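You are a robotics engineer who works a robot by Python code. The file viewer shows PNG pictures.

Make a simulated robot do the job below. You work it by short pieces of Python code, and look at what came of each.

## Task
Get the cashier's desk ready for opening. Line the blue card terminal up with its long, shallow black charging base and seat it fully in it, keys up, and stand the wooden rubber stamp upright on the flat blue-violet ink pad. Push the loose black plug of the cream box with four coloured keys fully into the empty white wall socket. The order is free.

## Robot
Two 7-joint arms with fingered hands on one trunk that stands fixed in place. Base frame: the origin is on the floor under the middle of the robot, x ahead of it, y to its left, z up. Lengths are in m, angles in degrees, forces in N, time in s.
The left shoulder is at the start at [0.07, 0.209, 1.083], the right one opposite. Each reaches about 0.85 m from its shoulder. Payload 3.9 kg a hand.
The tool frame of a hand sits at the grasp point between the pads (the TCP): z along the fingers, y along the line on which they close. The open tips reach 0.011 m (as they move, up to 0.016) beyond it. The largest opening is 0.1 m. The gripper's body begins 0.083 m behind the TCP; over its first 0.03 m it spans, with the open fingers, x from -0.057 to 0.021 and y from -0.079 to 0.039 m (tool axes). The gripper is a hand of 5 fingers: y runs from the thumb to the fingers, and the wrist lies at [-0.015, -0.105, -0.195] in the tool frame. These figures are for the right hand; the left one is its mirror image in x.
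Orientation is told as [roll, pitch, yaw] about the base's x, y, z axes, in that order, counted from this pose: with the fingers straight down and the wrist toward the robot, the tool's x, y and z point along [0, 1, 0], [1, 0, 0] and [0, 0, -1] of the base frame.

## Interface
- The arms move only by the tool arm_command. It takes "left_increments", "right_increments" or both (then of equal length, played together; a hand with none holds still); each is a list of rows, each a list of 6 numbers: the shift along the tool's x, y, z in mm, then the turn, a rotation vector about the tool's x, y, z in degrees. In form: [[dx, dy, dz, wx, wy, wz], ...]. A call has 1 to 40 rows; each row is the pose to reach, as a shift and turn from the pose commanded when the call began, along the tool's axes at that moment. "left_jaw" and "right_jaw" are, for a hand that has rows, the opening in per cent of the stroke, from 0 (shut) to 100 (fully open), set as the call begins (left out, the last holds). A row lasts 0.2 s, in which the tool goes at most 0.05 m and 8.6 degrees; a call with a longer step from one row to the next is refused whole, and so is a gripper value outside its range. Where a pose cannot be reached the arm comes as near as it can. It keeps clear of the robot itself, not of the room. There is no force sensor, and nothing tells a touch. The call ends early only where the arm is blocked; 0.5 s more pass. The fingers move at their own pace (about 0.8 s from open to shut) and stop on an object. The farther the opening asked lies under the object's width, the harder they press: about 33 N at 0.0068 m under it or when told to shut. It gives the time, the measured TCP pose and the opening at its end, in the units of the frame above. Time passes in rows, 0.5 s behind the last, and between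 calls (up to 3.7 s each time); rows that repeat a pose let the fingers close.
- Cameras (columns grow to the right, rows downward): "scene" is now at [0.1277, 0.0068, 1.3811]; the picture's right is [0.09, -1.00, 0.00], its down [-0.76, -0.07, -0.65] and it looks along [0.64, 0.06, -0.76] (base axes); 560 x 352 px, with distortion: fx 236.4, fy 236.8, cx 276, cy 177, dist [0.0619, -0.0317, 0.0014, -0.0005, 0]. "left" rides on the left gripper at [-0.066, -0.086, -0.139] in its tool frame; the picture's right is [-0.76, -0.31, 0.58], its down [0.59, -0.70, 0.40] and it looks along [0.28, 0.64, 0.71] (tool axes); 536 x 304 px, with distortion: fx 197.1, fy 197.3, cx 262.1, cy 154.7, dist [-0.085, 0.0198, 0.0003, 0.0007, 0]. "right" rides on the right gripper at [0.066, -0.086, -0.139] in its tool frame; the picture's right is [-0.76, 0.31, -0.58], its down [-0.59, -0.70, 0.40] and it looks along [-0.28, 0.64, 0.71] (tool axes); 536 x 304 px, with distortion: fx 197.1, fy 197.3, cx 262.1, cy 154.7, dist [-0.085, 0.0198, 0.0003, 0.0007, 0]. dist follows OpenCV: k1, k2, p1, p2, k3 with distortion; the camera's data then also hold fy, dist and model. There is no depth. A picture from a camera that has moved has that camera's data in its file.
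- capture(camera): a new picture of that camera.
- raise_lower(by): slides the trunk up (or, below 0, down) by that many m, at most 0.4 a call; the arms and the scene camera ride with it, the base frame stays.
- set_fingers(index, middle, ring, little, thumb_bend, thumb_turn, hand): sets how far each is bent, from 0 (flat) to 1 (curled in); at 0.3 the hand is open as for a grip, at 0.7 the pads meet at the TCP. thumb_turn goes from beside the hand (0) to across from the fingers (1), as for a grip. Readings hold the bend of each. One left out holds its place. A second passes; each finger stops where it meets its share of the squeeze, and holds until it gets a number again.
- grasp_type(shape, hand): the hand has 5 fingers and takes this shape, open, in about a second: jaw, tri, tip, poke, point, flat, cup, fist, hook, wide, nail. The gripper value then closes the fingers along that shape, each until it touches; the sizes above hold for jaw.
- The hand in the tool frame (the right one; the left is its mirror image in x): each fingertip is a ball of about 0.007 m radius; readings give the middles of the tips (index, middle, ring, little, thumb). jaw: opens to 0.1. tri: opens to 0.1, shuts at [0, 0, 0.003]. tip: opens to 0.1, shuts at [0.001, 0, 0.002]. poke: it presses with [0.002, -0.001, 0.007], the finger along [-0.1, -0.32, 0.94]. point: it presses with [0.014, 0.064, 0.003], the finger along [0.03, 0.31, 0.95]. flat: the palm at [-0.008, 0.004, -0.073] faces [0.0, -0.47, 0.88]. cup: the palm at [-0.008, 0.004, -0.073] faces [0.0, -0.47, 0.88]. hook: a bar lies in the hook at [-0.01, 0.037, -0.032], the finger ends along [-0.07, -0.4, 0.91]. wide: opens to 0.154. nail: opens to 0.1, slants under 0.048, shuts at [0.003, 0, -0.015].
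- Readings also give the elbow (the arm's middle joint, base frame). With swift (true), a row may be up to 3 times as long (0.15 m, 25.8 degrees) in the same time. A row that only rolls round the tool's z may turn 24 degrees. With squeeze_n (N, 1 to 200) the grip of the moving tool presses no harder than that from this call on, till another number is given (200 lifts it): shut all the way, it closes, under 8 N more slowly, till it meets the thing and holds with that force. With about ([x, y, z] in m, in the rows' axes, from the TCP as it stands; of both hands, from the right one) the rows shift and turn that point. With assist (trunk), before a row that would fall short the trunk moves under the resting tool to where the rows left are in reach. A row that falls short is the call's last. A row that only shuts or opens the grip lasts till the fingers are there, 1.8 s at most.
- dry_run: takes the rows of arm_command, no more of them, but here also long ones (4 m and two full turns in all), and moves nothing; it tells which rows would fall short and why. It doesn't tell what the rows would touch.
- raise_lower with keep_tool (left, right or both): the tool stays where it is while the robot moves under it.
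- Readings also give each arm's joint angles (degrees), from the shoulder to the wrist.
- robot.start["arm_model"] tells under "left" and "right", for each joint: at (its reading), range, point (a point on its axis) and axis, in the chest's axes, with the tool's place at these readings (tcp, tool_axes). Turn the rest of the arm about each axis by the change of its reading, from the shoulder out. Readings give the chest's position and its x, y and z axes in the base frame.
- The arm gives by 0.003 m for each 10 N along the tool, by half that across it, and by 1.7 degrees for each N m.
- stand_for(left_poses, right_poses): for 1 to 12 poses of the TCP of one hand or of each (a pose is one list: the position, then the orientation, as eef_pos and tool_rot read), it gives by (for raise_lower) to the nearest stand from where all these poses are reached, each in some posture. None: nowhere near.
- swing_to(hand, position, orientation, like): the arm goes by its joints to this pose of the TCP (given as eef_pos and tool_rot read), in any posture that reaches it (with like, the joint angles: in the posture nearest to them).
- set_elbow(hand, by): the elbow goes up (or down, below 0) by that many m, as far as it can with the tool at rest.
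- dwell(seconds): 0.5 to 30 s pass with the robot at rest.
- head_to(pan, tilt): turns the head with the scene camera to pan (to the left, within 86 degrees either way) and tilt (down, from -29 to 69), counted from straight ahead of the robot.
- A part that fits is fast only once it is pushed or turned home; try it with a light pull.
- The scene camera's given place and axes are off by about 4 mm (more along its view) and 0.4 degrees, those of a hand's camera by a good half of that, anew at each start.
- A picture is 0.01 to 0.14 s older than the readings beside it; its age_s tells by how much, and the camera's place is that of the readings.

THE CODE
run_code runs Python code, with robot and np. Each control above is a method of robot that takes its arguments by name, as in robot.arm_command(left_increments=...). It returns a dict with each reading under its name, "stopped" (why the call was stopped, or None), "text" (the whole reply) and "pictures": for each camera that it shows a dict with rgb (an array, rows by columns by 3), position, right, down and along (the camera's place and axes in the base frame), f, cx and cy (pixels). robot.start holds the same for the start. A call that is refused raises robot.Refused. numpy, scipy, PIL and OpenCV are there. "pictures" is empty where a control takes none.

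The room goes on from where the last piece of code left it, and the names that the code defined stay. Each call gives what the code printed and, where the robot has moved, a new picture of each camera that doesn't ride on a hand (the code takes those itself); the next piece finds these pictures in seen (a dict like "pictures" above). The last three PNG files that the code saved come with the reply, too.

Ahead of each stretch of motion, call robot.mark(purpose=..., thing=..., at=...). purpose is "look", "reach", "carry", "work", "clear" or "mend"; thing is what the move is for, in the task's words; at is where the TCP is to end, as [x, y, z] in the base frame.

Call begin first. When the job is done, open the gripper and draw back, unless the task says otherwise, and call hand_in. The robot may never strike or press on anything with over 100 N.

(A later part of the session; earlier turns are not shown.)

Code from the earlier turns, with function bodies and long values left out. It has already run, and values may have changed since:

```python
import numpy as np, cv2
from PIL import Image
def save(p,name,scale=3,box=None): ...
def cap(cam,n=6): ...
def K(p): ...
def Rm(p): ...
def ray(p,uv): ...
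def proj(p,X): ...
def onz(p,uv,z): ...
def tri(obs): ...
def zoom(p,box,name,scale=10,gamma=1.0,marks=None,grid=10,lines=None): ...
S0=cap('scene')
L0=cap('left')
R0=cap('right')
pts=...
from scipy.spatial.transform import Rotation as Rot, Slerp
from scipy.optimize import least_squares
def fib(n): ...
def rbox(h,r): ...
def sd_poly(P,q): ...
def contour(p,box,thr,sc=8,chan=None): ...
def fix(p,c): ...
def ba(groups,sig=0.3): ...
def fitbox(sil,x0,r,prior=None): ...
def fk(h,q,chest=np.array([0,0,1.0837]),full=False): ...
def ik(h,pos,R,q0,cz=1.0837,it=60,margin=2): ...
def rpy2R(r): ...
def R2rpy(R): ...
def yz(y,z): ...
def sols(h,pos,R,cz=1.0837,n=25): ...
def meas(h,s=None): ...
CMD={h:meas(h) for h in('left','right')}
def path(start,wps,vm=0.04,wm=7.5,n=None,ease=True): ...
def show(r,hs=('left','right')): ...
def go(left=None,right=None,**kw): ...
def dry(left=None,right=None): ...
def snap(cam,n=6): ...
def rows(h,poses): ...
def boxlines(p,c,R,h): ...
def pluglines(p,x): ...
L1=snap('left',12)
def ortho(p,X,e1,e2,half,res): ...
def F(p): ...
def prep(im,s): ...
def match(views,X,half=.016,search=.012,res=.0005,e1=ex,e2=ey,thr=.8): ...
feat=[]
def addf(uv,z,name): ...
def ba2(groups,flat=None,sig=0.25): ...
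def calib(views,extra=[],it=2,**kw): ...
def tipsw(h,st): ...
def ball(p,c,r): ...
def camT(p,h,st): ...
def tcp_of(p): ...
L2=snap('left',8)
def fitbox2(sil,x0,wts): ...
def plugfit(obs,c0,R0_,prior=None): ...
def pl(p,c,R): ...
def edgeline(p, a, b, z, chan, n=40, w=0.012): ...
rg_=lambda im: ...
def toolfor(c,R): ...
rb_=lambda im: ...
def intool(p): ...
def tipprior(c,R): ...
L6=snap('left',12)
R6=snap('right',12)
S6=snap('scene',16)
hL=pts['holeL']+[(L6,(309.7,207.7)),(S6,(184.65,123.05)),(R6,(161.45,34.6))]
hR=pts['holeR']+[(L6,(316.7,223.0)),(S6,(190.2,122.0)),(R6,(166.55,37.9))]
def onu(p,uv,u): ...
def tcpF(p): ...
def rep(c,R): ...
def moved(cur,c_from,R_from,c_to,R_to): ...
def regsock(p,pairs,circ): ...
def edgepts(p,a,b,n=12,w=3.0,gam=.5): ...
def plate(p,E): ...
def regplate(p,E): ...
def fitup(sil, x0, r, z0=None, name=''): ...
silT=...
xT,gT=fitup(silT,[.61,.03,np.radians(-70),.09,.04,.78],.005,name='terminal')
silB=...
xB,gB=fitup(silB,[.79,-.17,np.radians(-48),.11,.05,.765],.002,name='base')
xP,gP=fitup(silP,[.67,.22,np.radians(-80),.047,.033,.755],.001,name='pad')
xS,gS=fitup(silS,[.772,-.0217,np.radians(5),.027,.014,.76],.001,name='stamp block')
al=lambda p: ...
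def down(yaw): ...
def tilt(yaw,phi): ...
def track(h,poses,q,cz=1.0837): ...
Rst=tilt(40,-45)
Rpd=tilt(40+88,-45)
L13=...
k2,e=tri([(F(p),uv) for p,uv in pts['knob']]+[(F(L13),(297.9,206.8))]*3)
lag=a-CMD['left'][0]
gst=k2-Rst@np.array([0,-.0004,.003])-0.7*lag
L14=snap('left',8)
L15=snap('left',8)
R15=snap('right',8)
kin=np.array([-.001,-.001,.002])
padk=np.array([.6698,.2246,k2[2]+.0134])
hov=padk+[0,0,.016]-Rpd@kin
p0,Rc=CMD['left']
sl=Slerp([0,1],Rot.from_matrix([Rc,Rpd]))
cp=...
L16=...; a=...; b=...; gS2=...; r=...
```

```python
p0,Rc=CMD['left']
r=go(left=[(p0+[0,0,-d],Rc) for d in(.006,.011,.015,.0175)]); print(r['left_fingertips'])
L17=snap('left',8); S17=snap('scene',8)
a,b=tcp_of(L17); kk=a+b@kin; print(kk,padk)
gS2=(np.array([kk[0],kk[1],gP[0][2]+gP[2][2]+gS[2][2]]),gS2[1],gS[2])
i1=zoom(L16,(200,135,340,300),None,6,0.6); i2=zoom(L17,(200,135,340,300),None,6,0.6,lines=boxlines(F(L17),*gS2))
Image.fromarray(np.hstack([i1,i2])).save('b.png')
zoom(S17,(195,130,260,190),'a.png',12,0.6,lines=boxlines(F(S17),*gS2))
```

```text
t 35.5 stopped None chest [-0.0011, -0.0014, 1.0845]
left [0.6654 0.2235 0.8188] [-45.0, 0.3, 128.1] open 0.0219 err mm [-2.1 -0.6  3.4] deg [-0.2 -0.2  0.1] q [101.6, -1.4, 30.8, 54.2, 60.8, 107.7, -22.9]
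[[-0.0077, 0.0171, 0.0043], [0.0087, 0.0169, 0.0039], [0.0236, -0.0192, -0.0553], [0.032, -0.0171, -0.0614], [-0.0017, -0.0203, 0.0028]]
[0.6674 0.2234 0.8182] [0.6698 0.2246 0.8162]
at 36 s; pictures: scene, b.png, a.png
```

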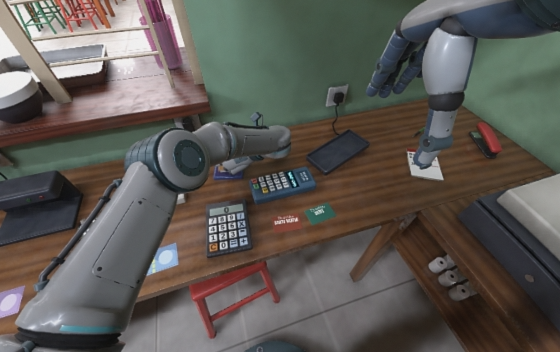

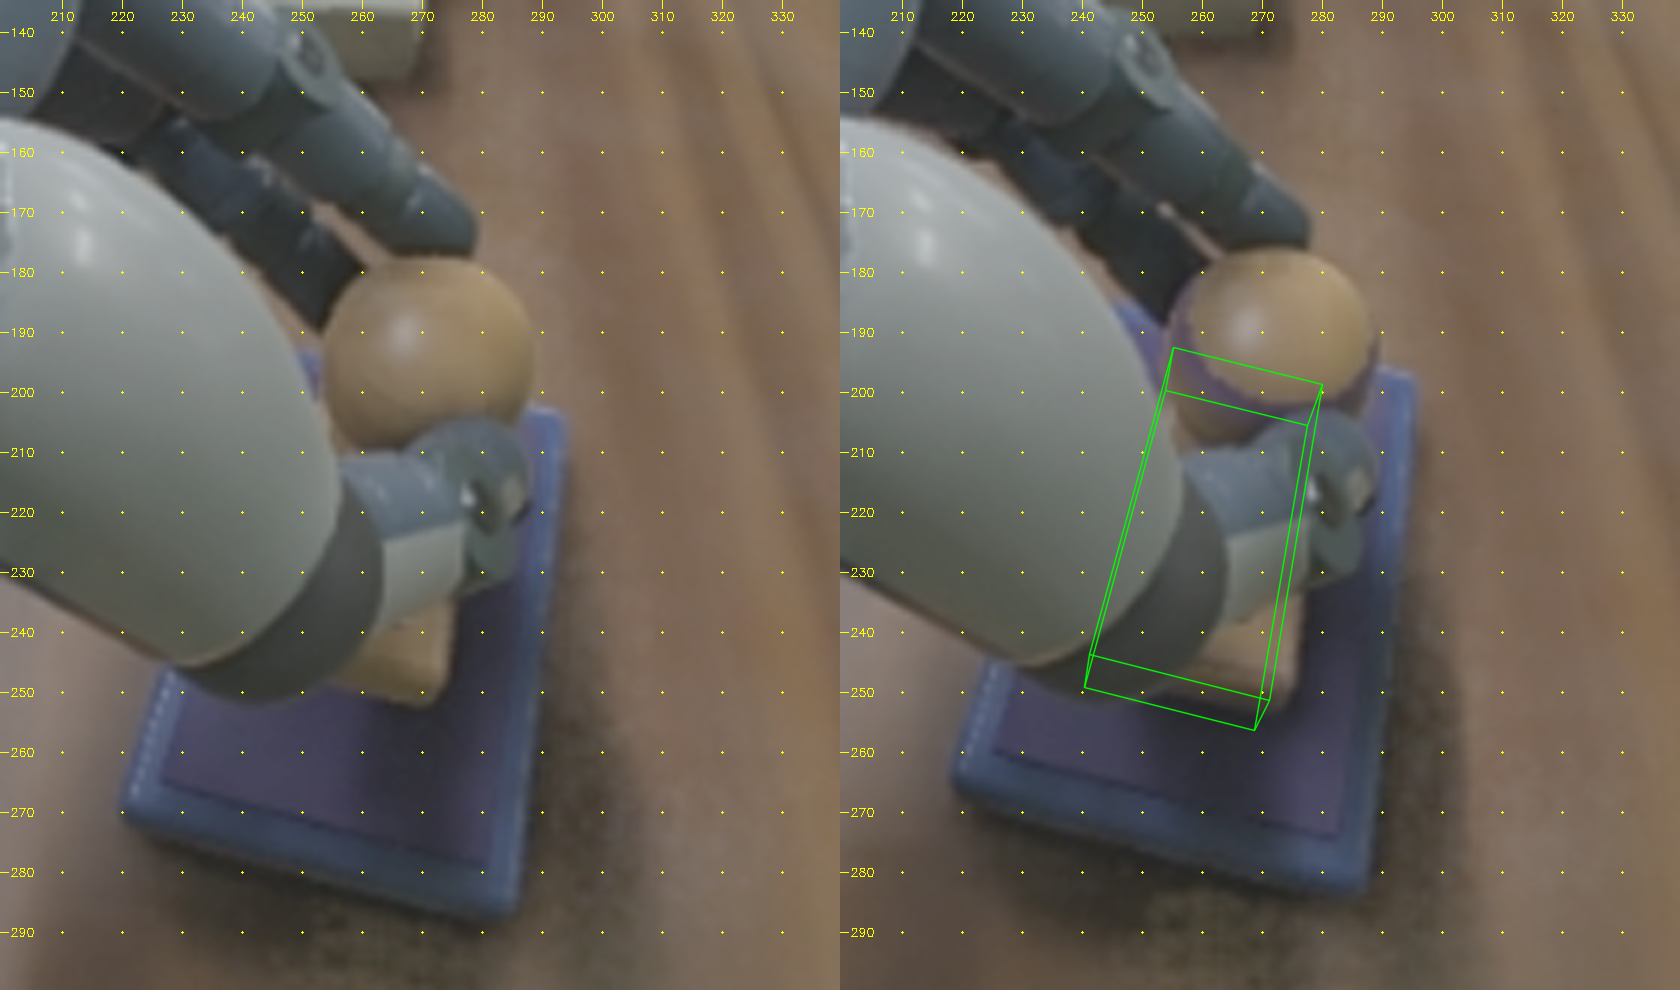

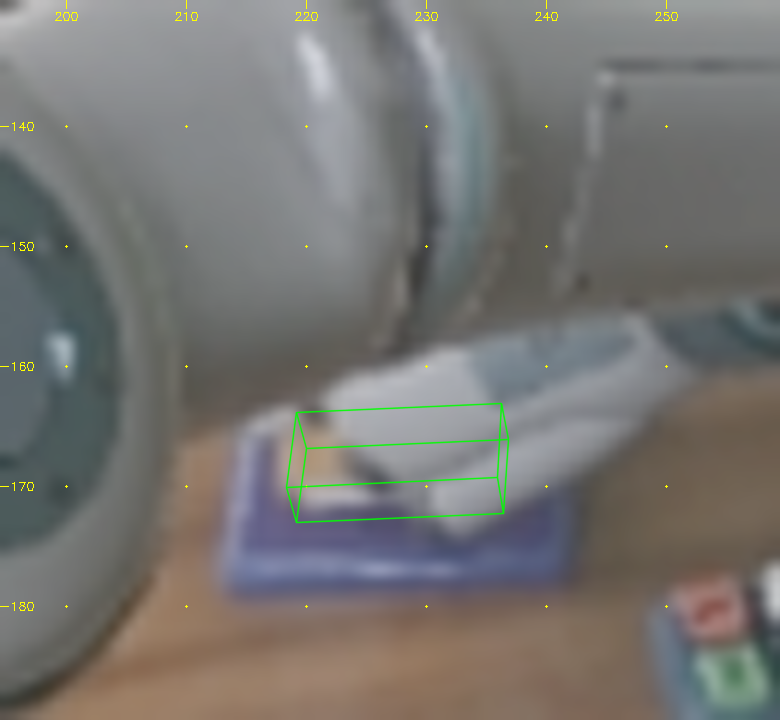

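```python
p0,Rc=CMD['left']
park=(np.array([.50,.47,1.0]),tilt(122,-42))
lp=[(p0+[0,0,.002],Rc),(p0+[0,0,.003],Rc)]+path((p0+[0,0,.003],Rc),[(p0-.035*Rc[:,2]+[0,0,.008],Rc),(p0-.07*Rc[:,2]+[0,0,.035],Rc),(np.array([.56,.30,.965]),tilt(126,-44)),park],vm=.036)
r=dry(left=lp)
if 'every row' in r['text']:
    robot.mark(purpose='clear',thing='wooden rubber stamp',at=[float(v) for v in park[0]])
    r=go(left=lp,left_jaw=60)
    S18=snap('scene',8); R18=snap('right',8)
    ims=[zoom(p,bx,None,12,0.6) for p,bx in((S18,(195,130,260,190)),(R18,(130,60,195,120)))]
    Image.fromarray(np.hstack(ims)).save('a.png')
```

```text
every row is in reach
left fingertips at the last pose, as now bent (base frame): [[0.498, 0.489, 1.001], [0.488, 0.483, 0.991], [0.464, 0.424, 1.024], [0.453, 0.421, 1.024], [0.513, 0.455, 0.998]]
t 39.1 stopped None chest [0.0, -0.0002, 1.083]
left [0.5001 0.4702 0.9988] [-42.2, 0.2, 121.9] open 0.0592 err mm [ 0.1  0.2 -1.2] deg [-0.1 -0.3 -0.1] q [166.9, 42.6, 2.8, 116.8, 47.1, 98.6, -32.3]
at 39 s; pictures: scene, a.png
```

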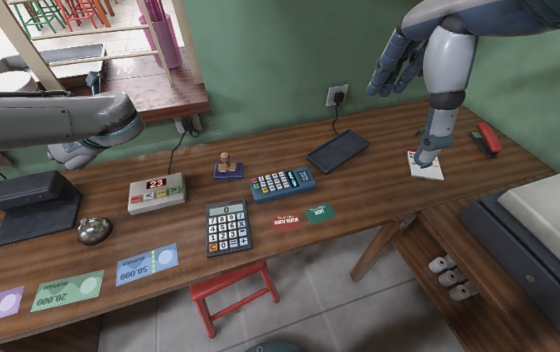

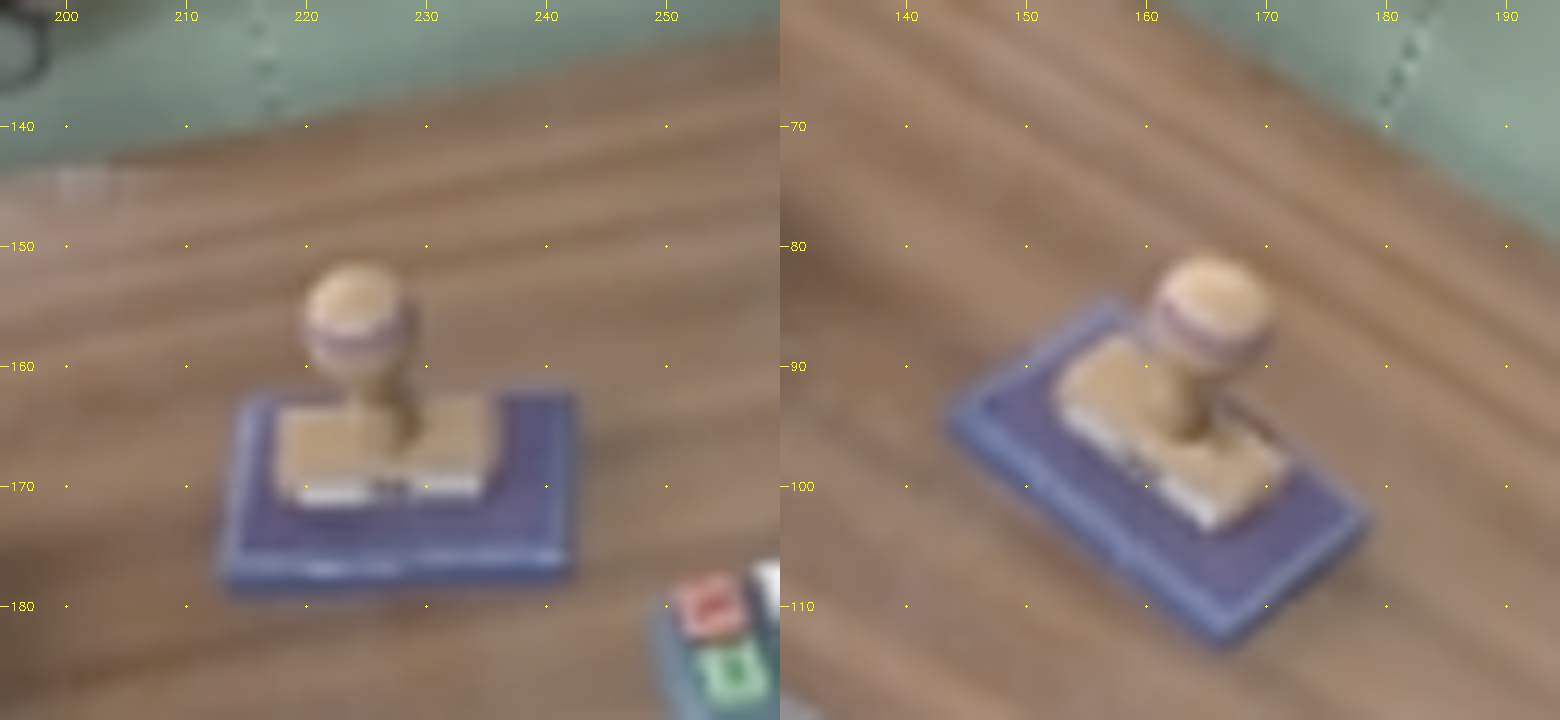

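```python
zoom(L13,(295,180,510,304),'a.png',8,0.55,lines=boxlines(F(L13),*gB))
zoom(L15,(270,170,530,304),'b.png',7,0.55)
zoom(S18,(295,120,380,185),'c.png',16,0.5,grid=5)
```

```text
at 39 s; pictures: a.png, b.png, c.png
```

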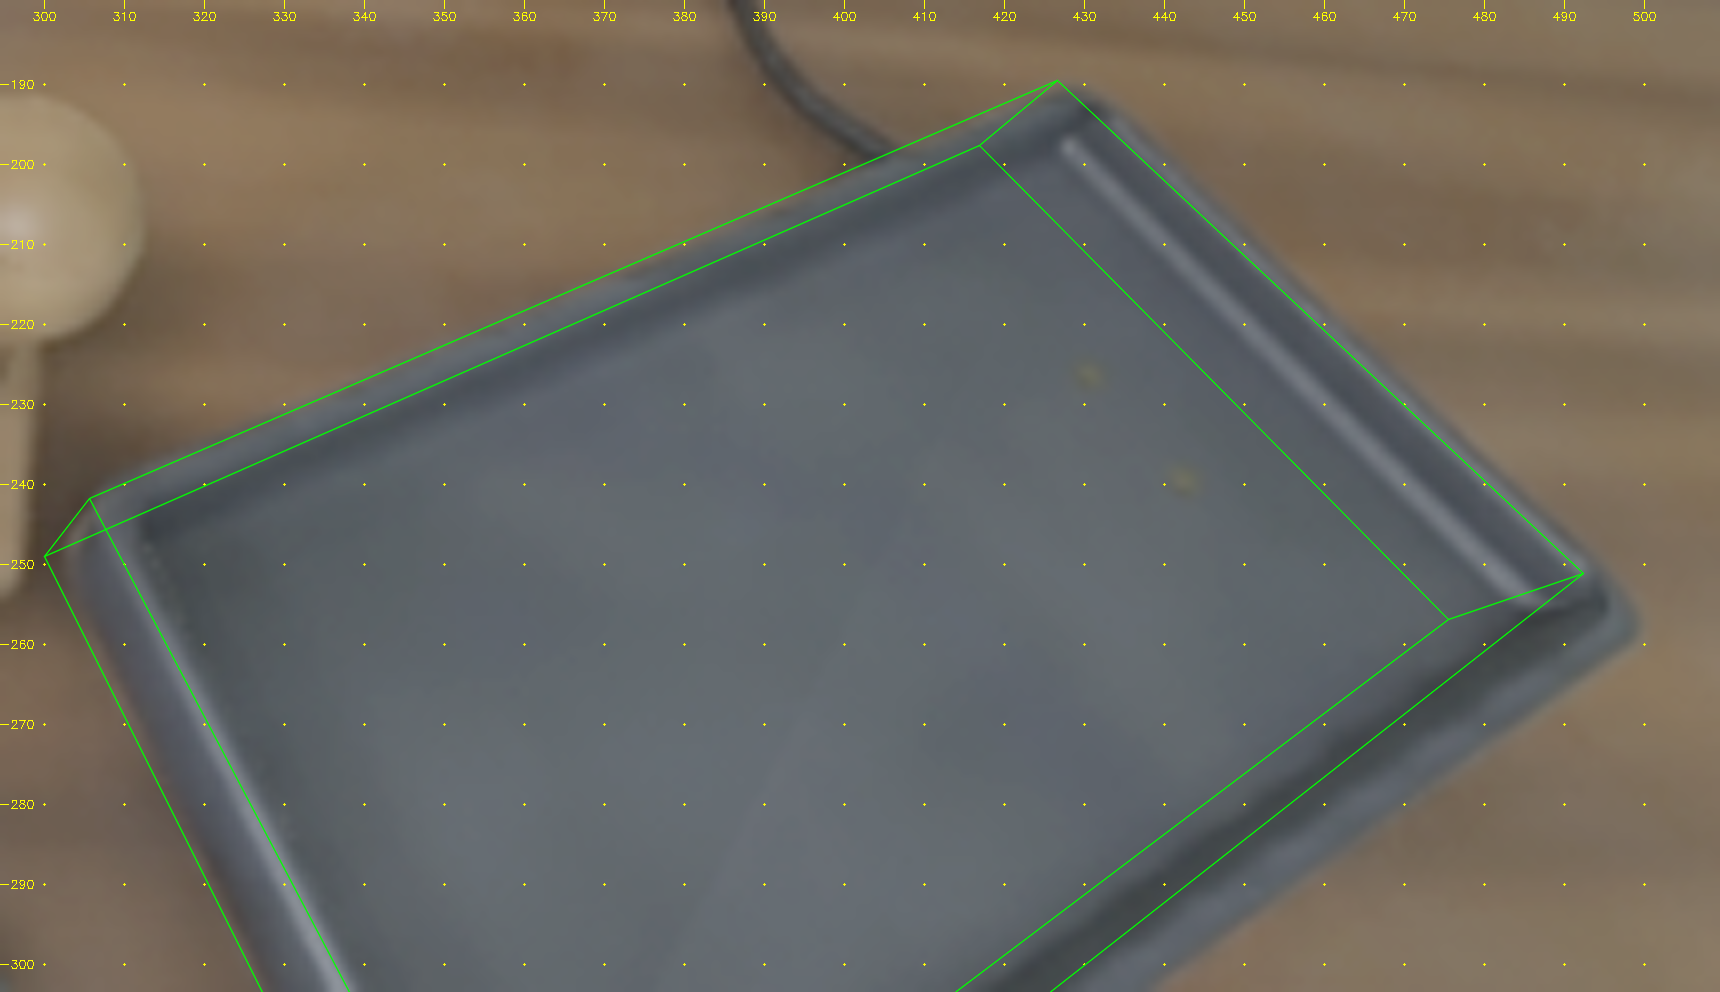

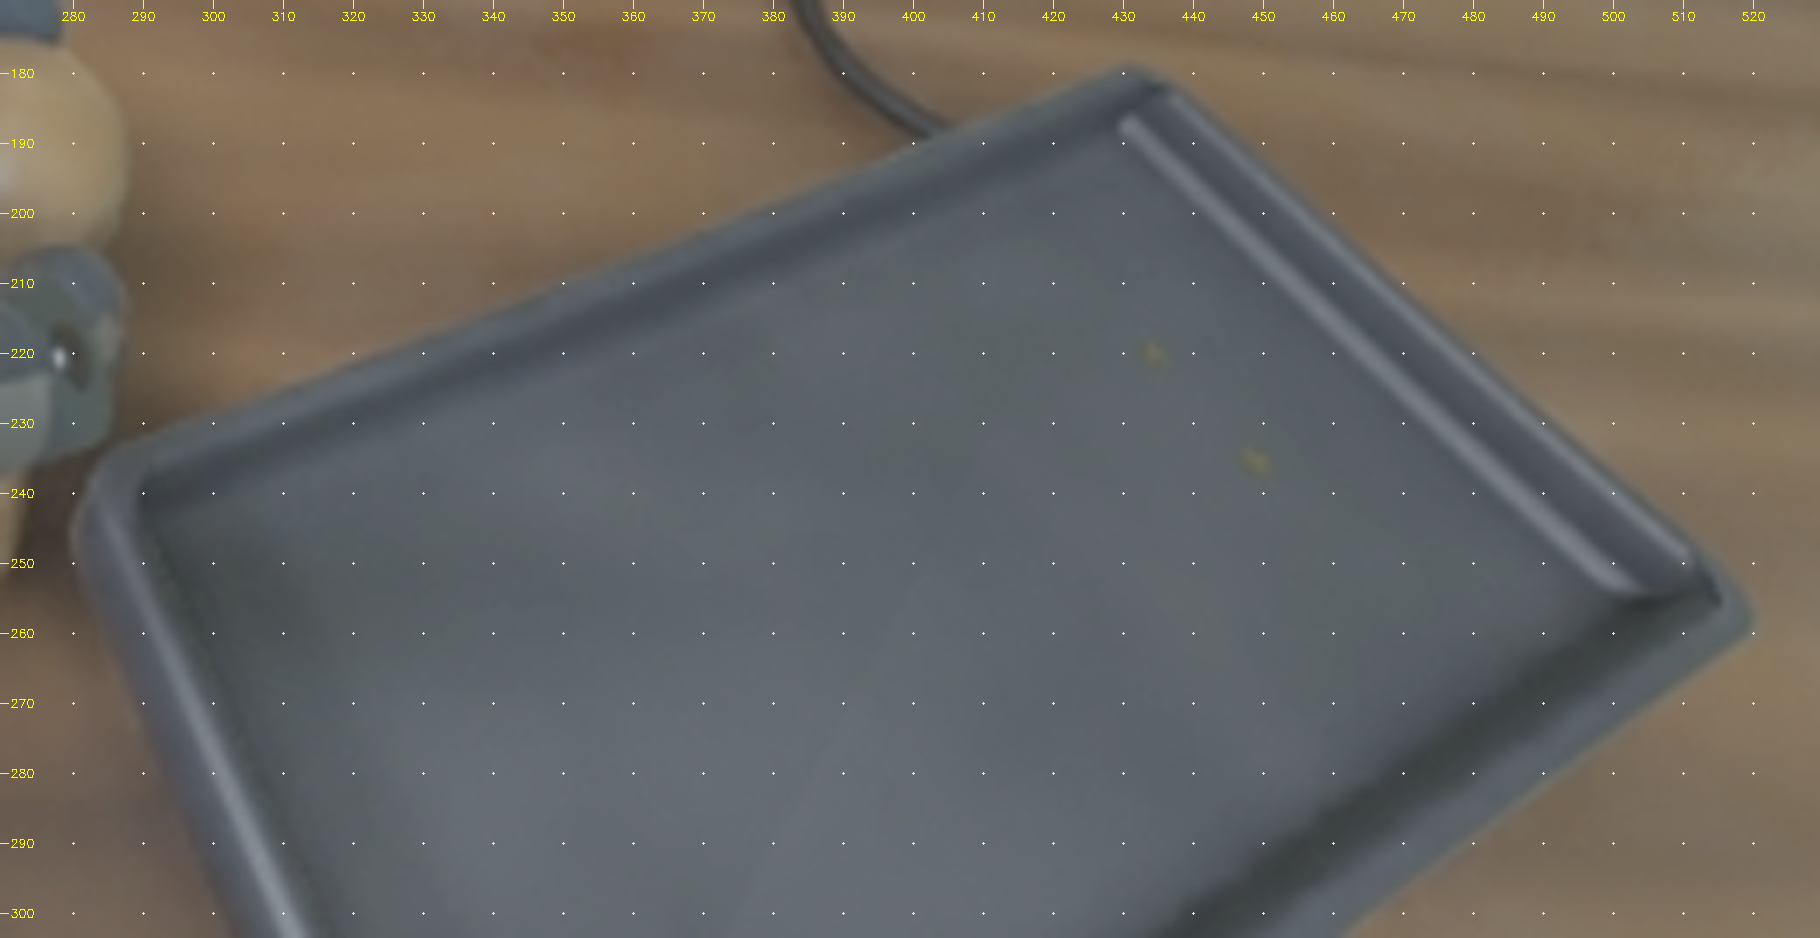

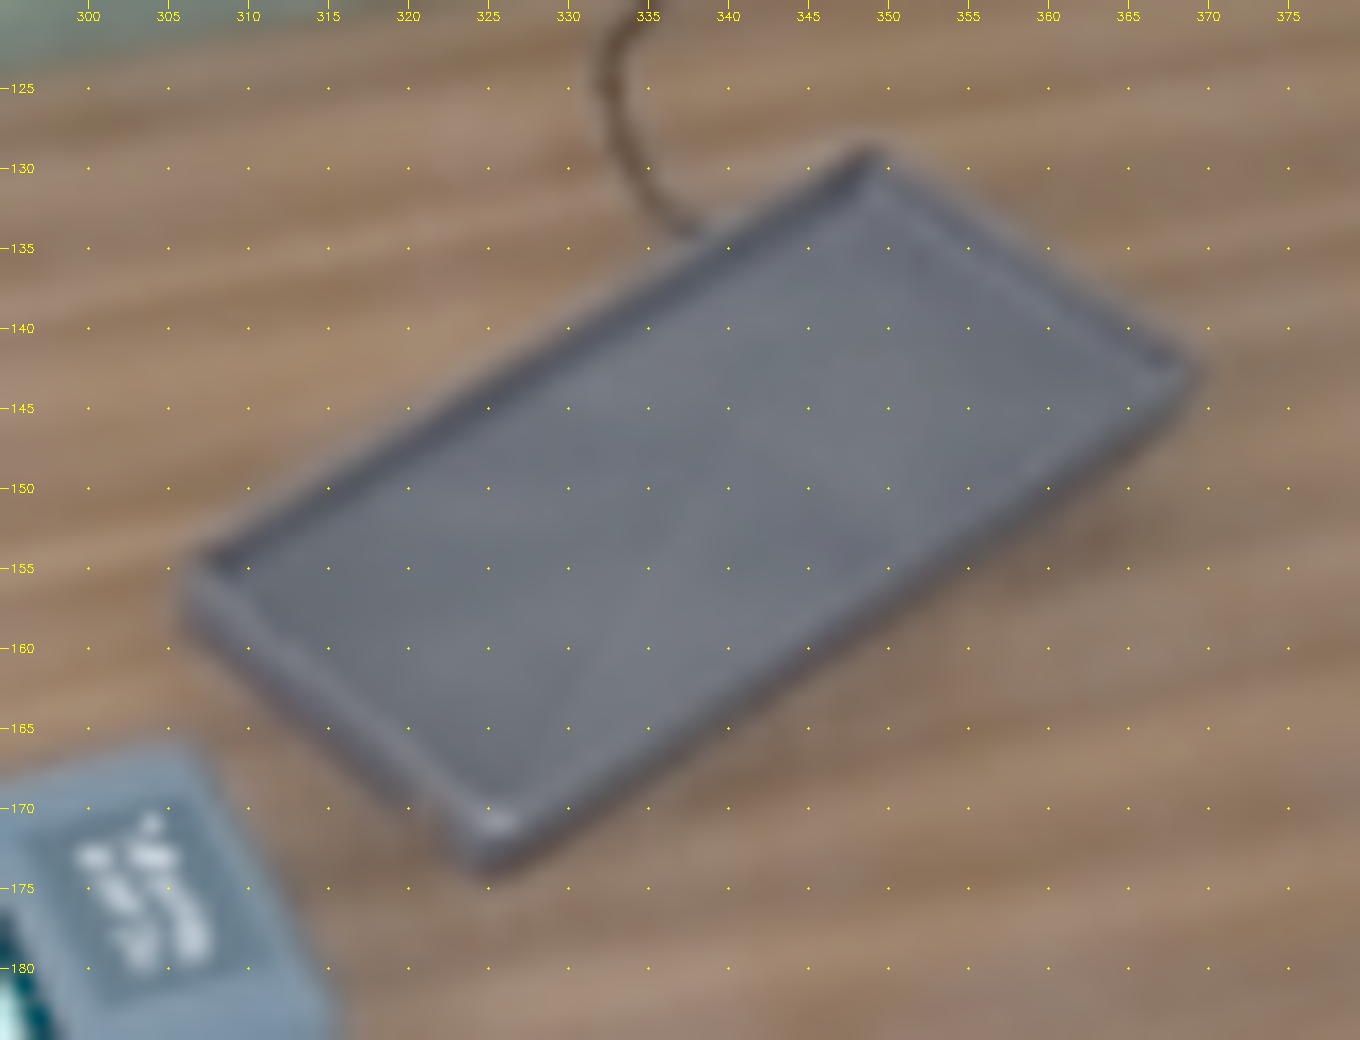

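```python
bp={'backL':[(L13,(427.5,190)),(L15,(431.5,178.7)),(S0,(348.8,128.5)),(L0,(500.5,22))],
'backR':[(L13,(499.8,258)),(L15,(520.3,258.5)),(S0,(370,142.5)),(R0,(280.3,168.3))],
'frontL':[(L13,(306.5,241)),(L15,(283.5,236)),(S0,(306,155)),(L0,(468.6,93.5)),(R0,(230.3,139))],
'frontR':[(S0,(325.5,171.7)),(L0,(532,98.5)),(R0,(231.5,164))],
'c1':[(L13,(430.7,226.5)),(L15,(434.5,220)),(L0,(518,36.5))],
'c2':[(L13,(442.5,239.5)),(L15,(449,235.5)),(L0,(532,34.8))],
'hl1':[(L13,(428,198)),(L15,(431,187.5)),(L0,(502,26.6))],
'knob':pts['knob']+[(L13,(297.9,206.8)),(L14,(269.2,191.5))]}
for k,v in bp.items(): print(k,*tri([(F(p),uv) for p,uv in v]))
zoom(L13,(370,70,455,140),'a.png',12,0.55,grid=5)
zoom(L15,(365,45,460,125),'b.png',12,0.55,grid=5)
zoom(L0,(480,5,536,50),'c.png',16,0.45,grid=5)
```

```text
backL [ 0.9127 -0.2166  0.7713] [array([0.6, 0.2]), array([ 0.6, -0.1]), array([ 0.1, -0.1]), array([-1. ,  0.8])]
backR [ 0.8296 -0.2826  0.7759] [array([-0.8, -0.4]), array([ 1.8, -0.7]), array([-0.4, -0.1]), array([-0.1,  0.5])]
frontL [ 0.7593 -0.0482  0.7614] [array([-0.8,  0.2]), array([-0.9, -0.3]), array([-0. , -0.4]), array([-0.1,  0.8]), array([0.7, 0.3])]
frontR [ 0.6802 -0.1156  0.7618] [array([-0. ,  0.2]), array([0.1, 0.7]), array([ 0.5, -0.3])]
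c1 [ 0.8519 -0.2143  0.76  ] [array([-0.8, -0.1]), array([ 0.3, -0.2]), array([ 0.5, -0.2])]
c2 [ 0.8364 -0.2268  0.7608] [array([-0.8, -0.1]), array([ 0.2, -0.4]), array([ 0.6, -0.2])]
hl1 [ 0.9021 -0.2175  0.7647] [array([-0.8, -0.1]), array([ 0.1, -0.1]), array([ 0.6, -0.3])]
knob [ 0.7725 -0.0225  0.8026] [array([0.4, 0. ]), array([ 0.1, -0.2]), array([-0.1,  0.2]), array([-1.1, -0.7]), array([-0.4, -0.4])]
at 39 s; pictures: a.png, b.png, c.png
```

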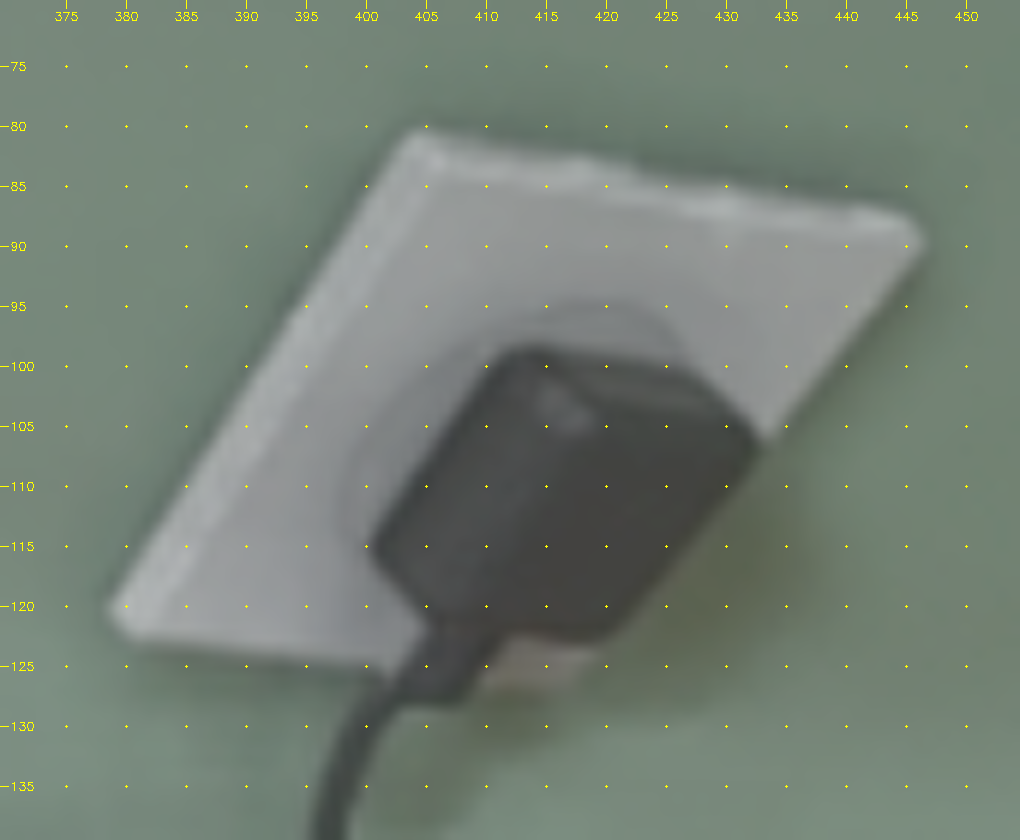

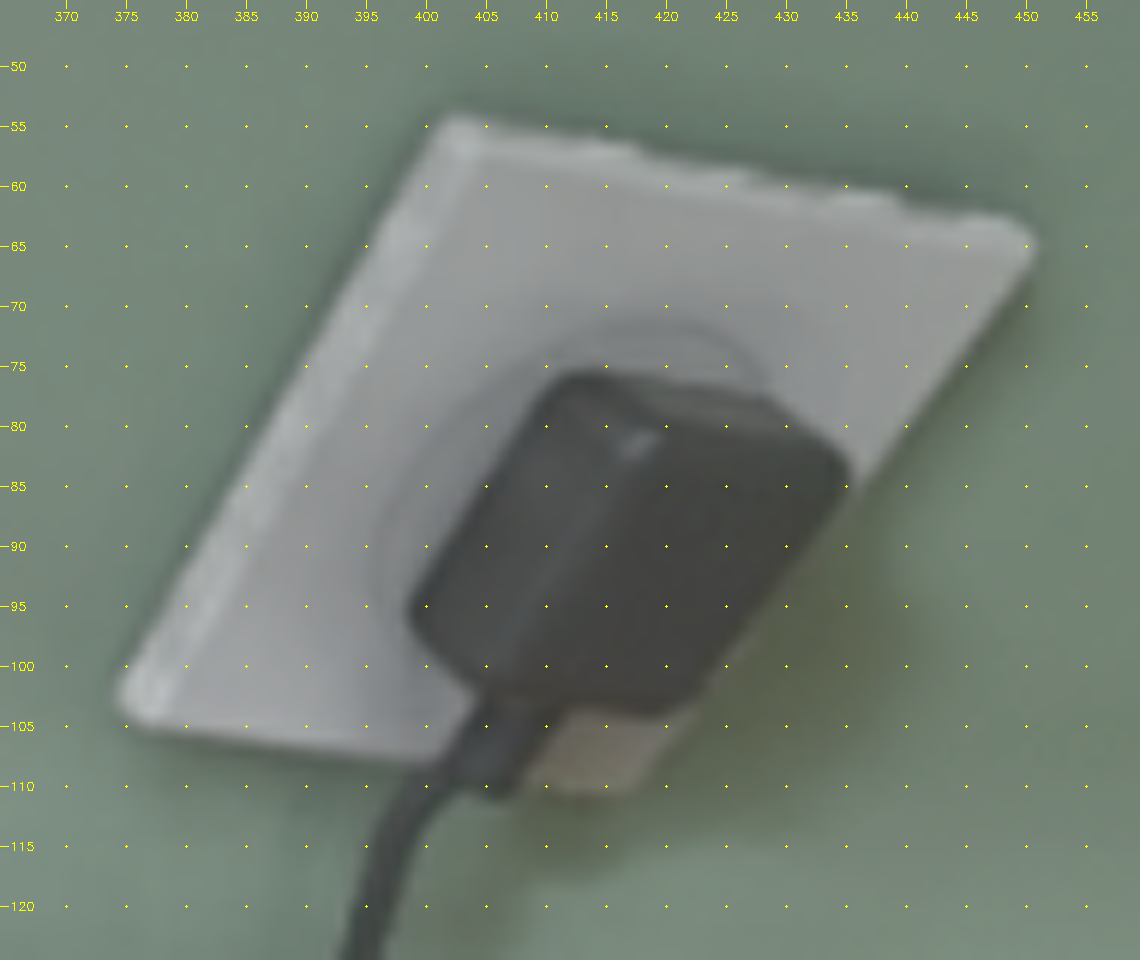

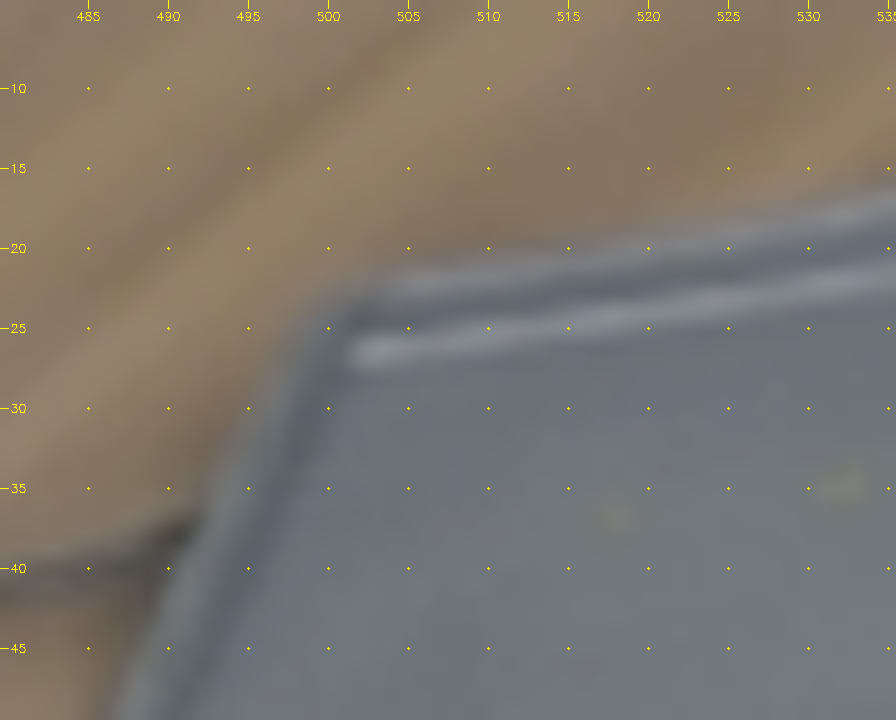

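```python
bp['sTL']=[(L13,(404,81)),(L15,(402.3,54.7)),(S0,(328.6,86.6))]
bp['sBL']=[(L13,(379.5,121.8)),(L15,(375.3,104)),(S0,(325.4,105.7)),(L0,(434,20.6))]
bp['sTR']=[(L13,(446,88.7)),(L15,(450.3,64)),(S0,(348.2,83.6))]
bp['knob']=pts['knob']+[(L13,(297.9,206.8))]
EX=[hL,hR,pts['sockBL']]+[bp[k] for k in('knob','c1','c2','hl1','sTL','sBL','sTR','backL','backR','frontL','frontR')]
PE=calib([S0,L0,R0,L1,L2,L6,S6,R6],EX,it=1); print(PE)
bL,bR,fL,fR=PE[-4:]
def baseframe(c,yaw,sl): 
    return Rot.from_euler('ZY',[yaw,-sl],degrees=True).as_matrix()
cB=(bL+bR+fL+fR)/4; ax=(bL+bR-fL-fR)/2; print(cB,np.linalg.norm(ax),np.degrees(np.arctan2(ax[1],ax[0])),np.degrees(np.arcsin(ax[2]/np.linalg.norm(ax))),np.linalg.norm(bL-bR),np.linalg.norm(fL-fR))
def rect(p,c,R,hx=.135,hy=.07,res=.00025,gam=.55,grid=.01):
    a,b=np.meshgrid(np.arange(-hx,hx,res),np.arange(hy,-hy,-res)); P=c+a.reshape(-1,1)*R[:,0]+b.reshape(-1,1)*R[:,1]
    uv=proj(F(p),P).astype(np.float32); im=cv2.remap(p['rgb'],uv[:,0].reshape(a.shape),uv[:,1].reshape(a.shape),cv2.INTER_CUBIC)
    im=np.ascontiguousarray(((im/255.)**gam*255).astype(np.uint8))
    for x in np.arange(-.13,.1301,grid):
        for y in np.arange(-.06,.0601,grid):
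            cv2.circle(im,(int(round((x+hx)/res)),int(round((hy-y)/res))),2 if abs(x)<1e-6 or abs(y)<1e-6 else 1,(255,255,0),-1)
        cv2.putText(im,str(int(round(x*1000))),(int((x+hx)/res)-12,12),0,.35,(255,255,0),1)
    for y in np.arange(-.06,.0601,grid): cv2.putText(im,str(int(round(y*1000))),(0,int((hy-y)/res)-3),0,.35,(255,255,0),1)
    return im
RB=baseframe(cB,np.degrees(np.arctan2(ax[1],ax[0])),np.degrees(np.arcsin(ax[2]/np.linalg.norm(ax))))
Image.fromarray(np.vstack([rect(p,cB,RB) for p in(L13,L15)])).save('a.png')
Image.fromarray(np.vstack([rect(p,cB,RB) for p in(S0,L0,R0)])).save('b.png')
```

```text
scene [-0.0725  2.623   2.3694] [ 0.1936 -0.0192  0.0658]
left [-0.1848 -0.0332  4.338 ] [ 0.2025  0.0576 -0.2337]
right [ 0.8592  3.1741 -4.2549] [0.2936 0.0751 0.0089]
scene 62 med px 0.06 [ 0.  0. -0.] [-0. -0. -0.]
left 37 med px 0.09 [ 0. -0. -0.] [ 0.08  0.   -0.02]
right 51 med px 0.06 [ 0.   0.1 -0.1] [0.05 0.01 0.01]
scene 44 med px 0.06 [-0. -0.  0.] [0. 0. 0.]
right 37 med px 0.05 [ 0.   0.1 -0. ] [ 0.04  0.01 -0.  ]
left 12 med px 0.08 [-0.6  0.2  0.2] [-0.04  0.08 -0.08]
left 8 med px 0.07 [ 0.7  0.1 -0.1] [ 0.04 -0.15 -0.06]
left 5 med px 0.09 [ 0.2 -0.1 -0.1] [-0.01 -0.02 -0.01]
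left 10 med px 0.14 [-0.2  0.1  0.1] [0.   0.13 0.05]
left 9 med px 0.1 [-0.1 -0.4 -0.1] [-0.01 -0.03  0.04]
desk z 0.7415954952180016
[[ 0.7973  0.3955  0.843 ]
 [ 0.8038  0.3773  0.8435]
 [ 0.79    0.4295  0.7978]
 [ 0.7724 -0.0228  0.8023]
 [ 0.8476 -0.2093  0.7653]
 [ 0.8338 -0.2231  0.7645]
 [ 0.8976 -0.2131  0.7691]
 [ 1.0272 -0.1257  0.8811]
 [ 1.0262 -0.127   0.798 ]
 [ 1.056  -0.2031  0.8817]
 [ 0.9179 -0.2194  0.768 ]
 [ 0.8326 -0.2866  0.7723]
 [ 0.7595 -0.0484  0.7625]
 [ 0.681  -0.1171  0.761 ]]
[ 0.7978 -0.1679  0.766 ] 0.2303903566049314 -47.67896828189762 2.0874779712379876 0.10869325089461265 0.10428103927089236
at 39 s; pictures: a.png, b.png
```

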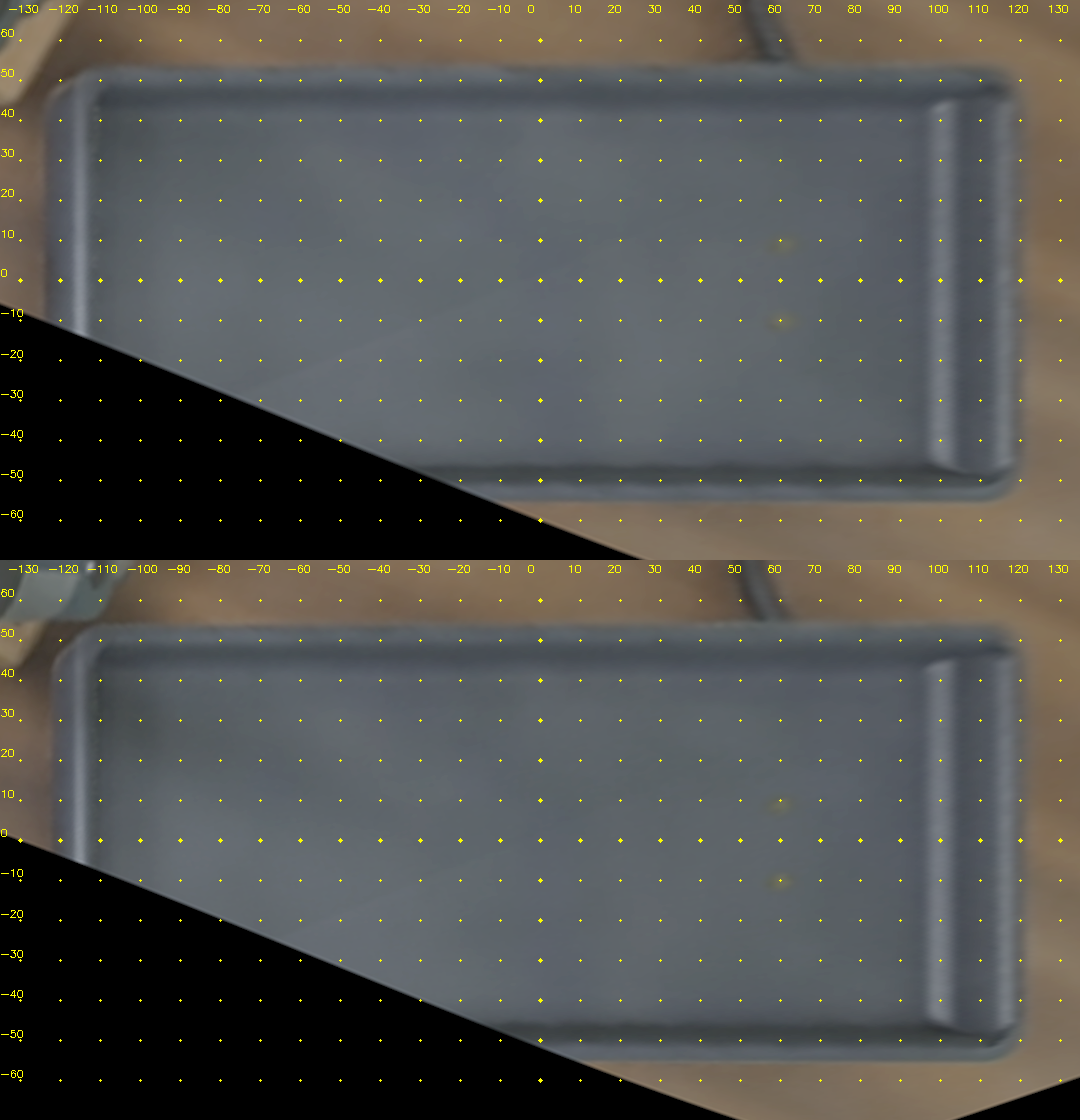

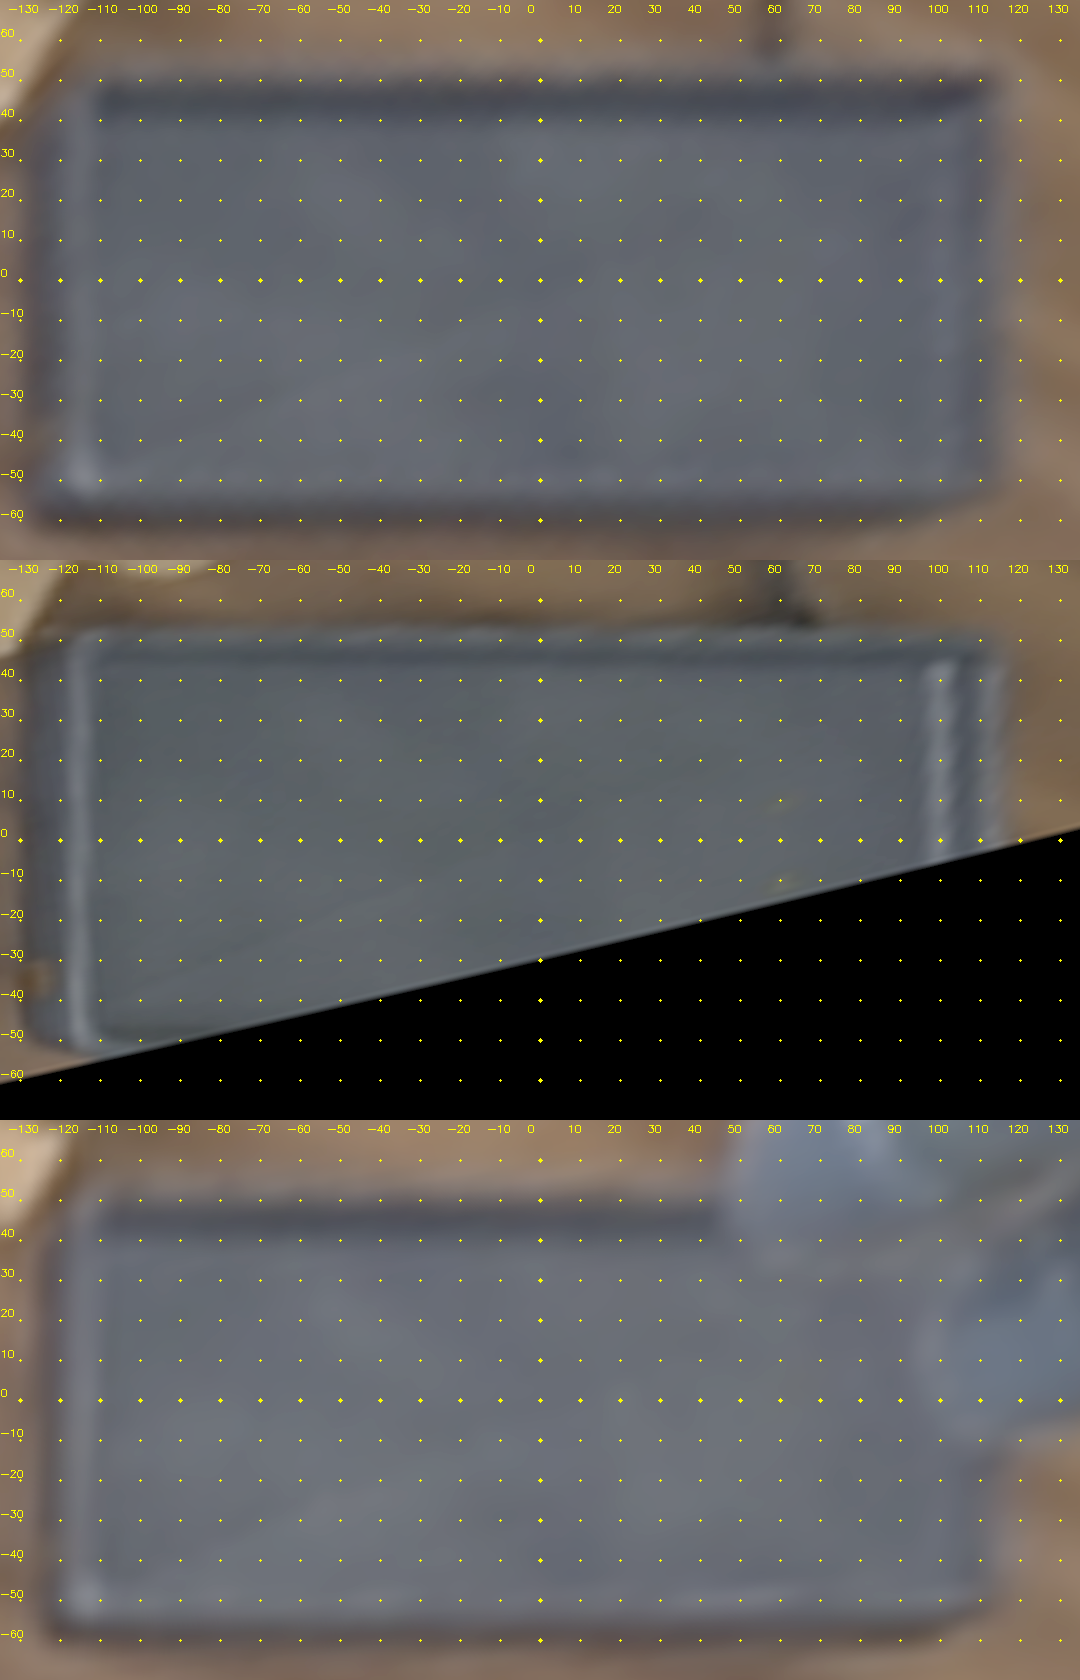

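```python
DZ=.7416
for n,Xf in feat:
    if n in('term','pad'): print(n,Xf)
xT,gT=fitup(silT,xT,.006,name='terminal')
sB=silB+[(L13,[(302.5,249),(305,242),(310,238.8),(340,226),(380,209.3),(420,192.3),(427.5,190),(432,191.5),(460,218),(490,246.5),(498,254.5),(499.8,258),(497,261),(470,280.5),(441,302),(314,277),(326,302)]),
(L15,[(279.5,246),(282,238),(288,233),(320,221),(370,202),(420,182.7),(431.5,178.7),(437,181),(470,210),(510,246),(518,254),(520.3,258.5),(517,262),(490,282),(463,301.5),(290,272),(302,302)])]
def fitbase(x0):
    def geo(x):
        R=baseframe(None,x[3],x[4]); h=np.array([x[5],x[6],x[7]]); return x[:3]-R[:,2]*x[7],R,h
    def res(x):
        c,R,h=geo(x); Vv=rbox(h,.004)@R.T+c
        return np.concatenate([sd_poly(proj(F(p),Vv),np.array(q,float))*(1 if p is L13 or p is L15 else 1.5) for p,q in sB])
    s=least_squares(res,x0,x_scale=[1e-3]*3+[.5,.5]+[1e-3]*3,loss='soft_l1',f_scale=.5); print(s.x,np.sqrt(np.mean(s.fun**2))); return s.x,geo(s.x)
xB2,gB2=fitbase(np.r_[cB,-47.7,3,.117,.053,.009])
cB=xB2[:3];RB=gB2[1]
print('contacts in base frame',(PE[4]-cB)@RB,(PE[5]-cB)@RB,'highlight',(PE[6]-cB)@RB)
Image.fromarray(np.vstack([rect(p,cB,RB) for p in(L13,L15,L0)])).save('a.png')
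RT=gT[1]; cT=np.r_[xT[:2],xT[5]]
Image.fromarray(np.vstack([rect(p,cT,RT,gam=.7) for p in(S18,L0,R18)])).save('b.png')
```

```text
term [0.5972 0.1183 0.7826]
term [0.5766 0.0809 0.7823]
term [0.6097 0.065  0.7823]
term [0.6202 0.0268 0.7821]
term [ 0.6263 -0.003   0.775 ]
term [ 0.6519 -0.0407  0.7745]
pad [0.693  0.2757 0.757 ]
pad [0.7161 0.1794 0.7468]
pad [0.646  0.1707 0.7506]
pad [0.6313 0.267  0.7509]
terminal xy [0.6162 0.0289] yaw -66.86 size [0.2081 0.0854] top 0.7733 h 0.0317 rms 0.31
[  0.795   -0.166    0.772  -47.7342   2.5756   0.1139   0.0535   0.0132] 0.6624468336325922
contacts in base frame [ 0.0671  0.0098 -0.0098] [ 0.068  -0.0097 -0.0106] highlight [ 0.1037  0.0442 -0.0076]
at 39 s; pictures: a.png, b.png
```

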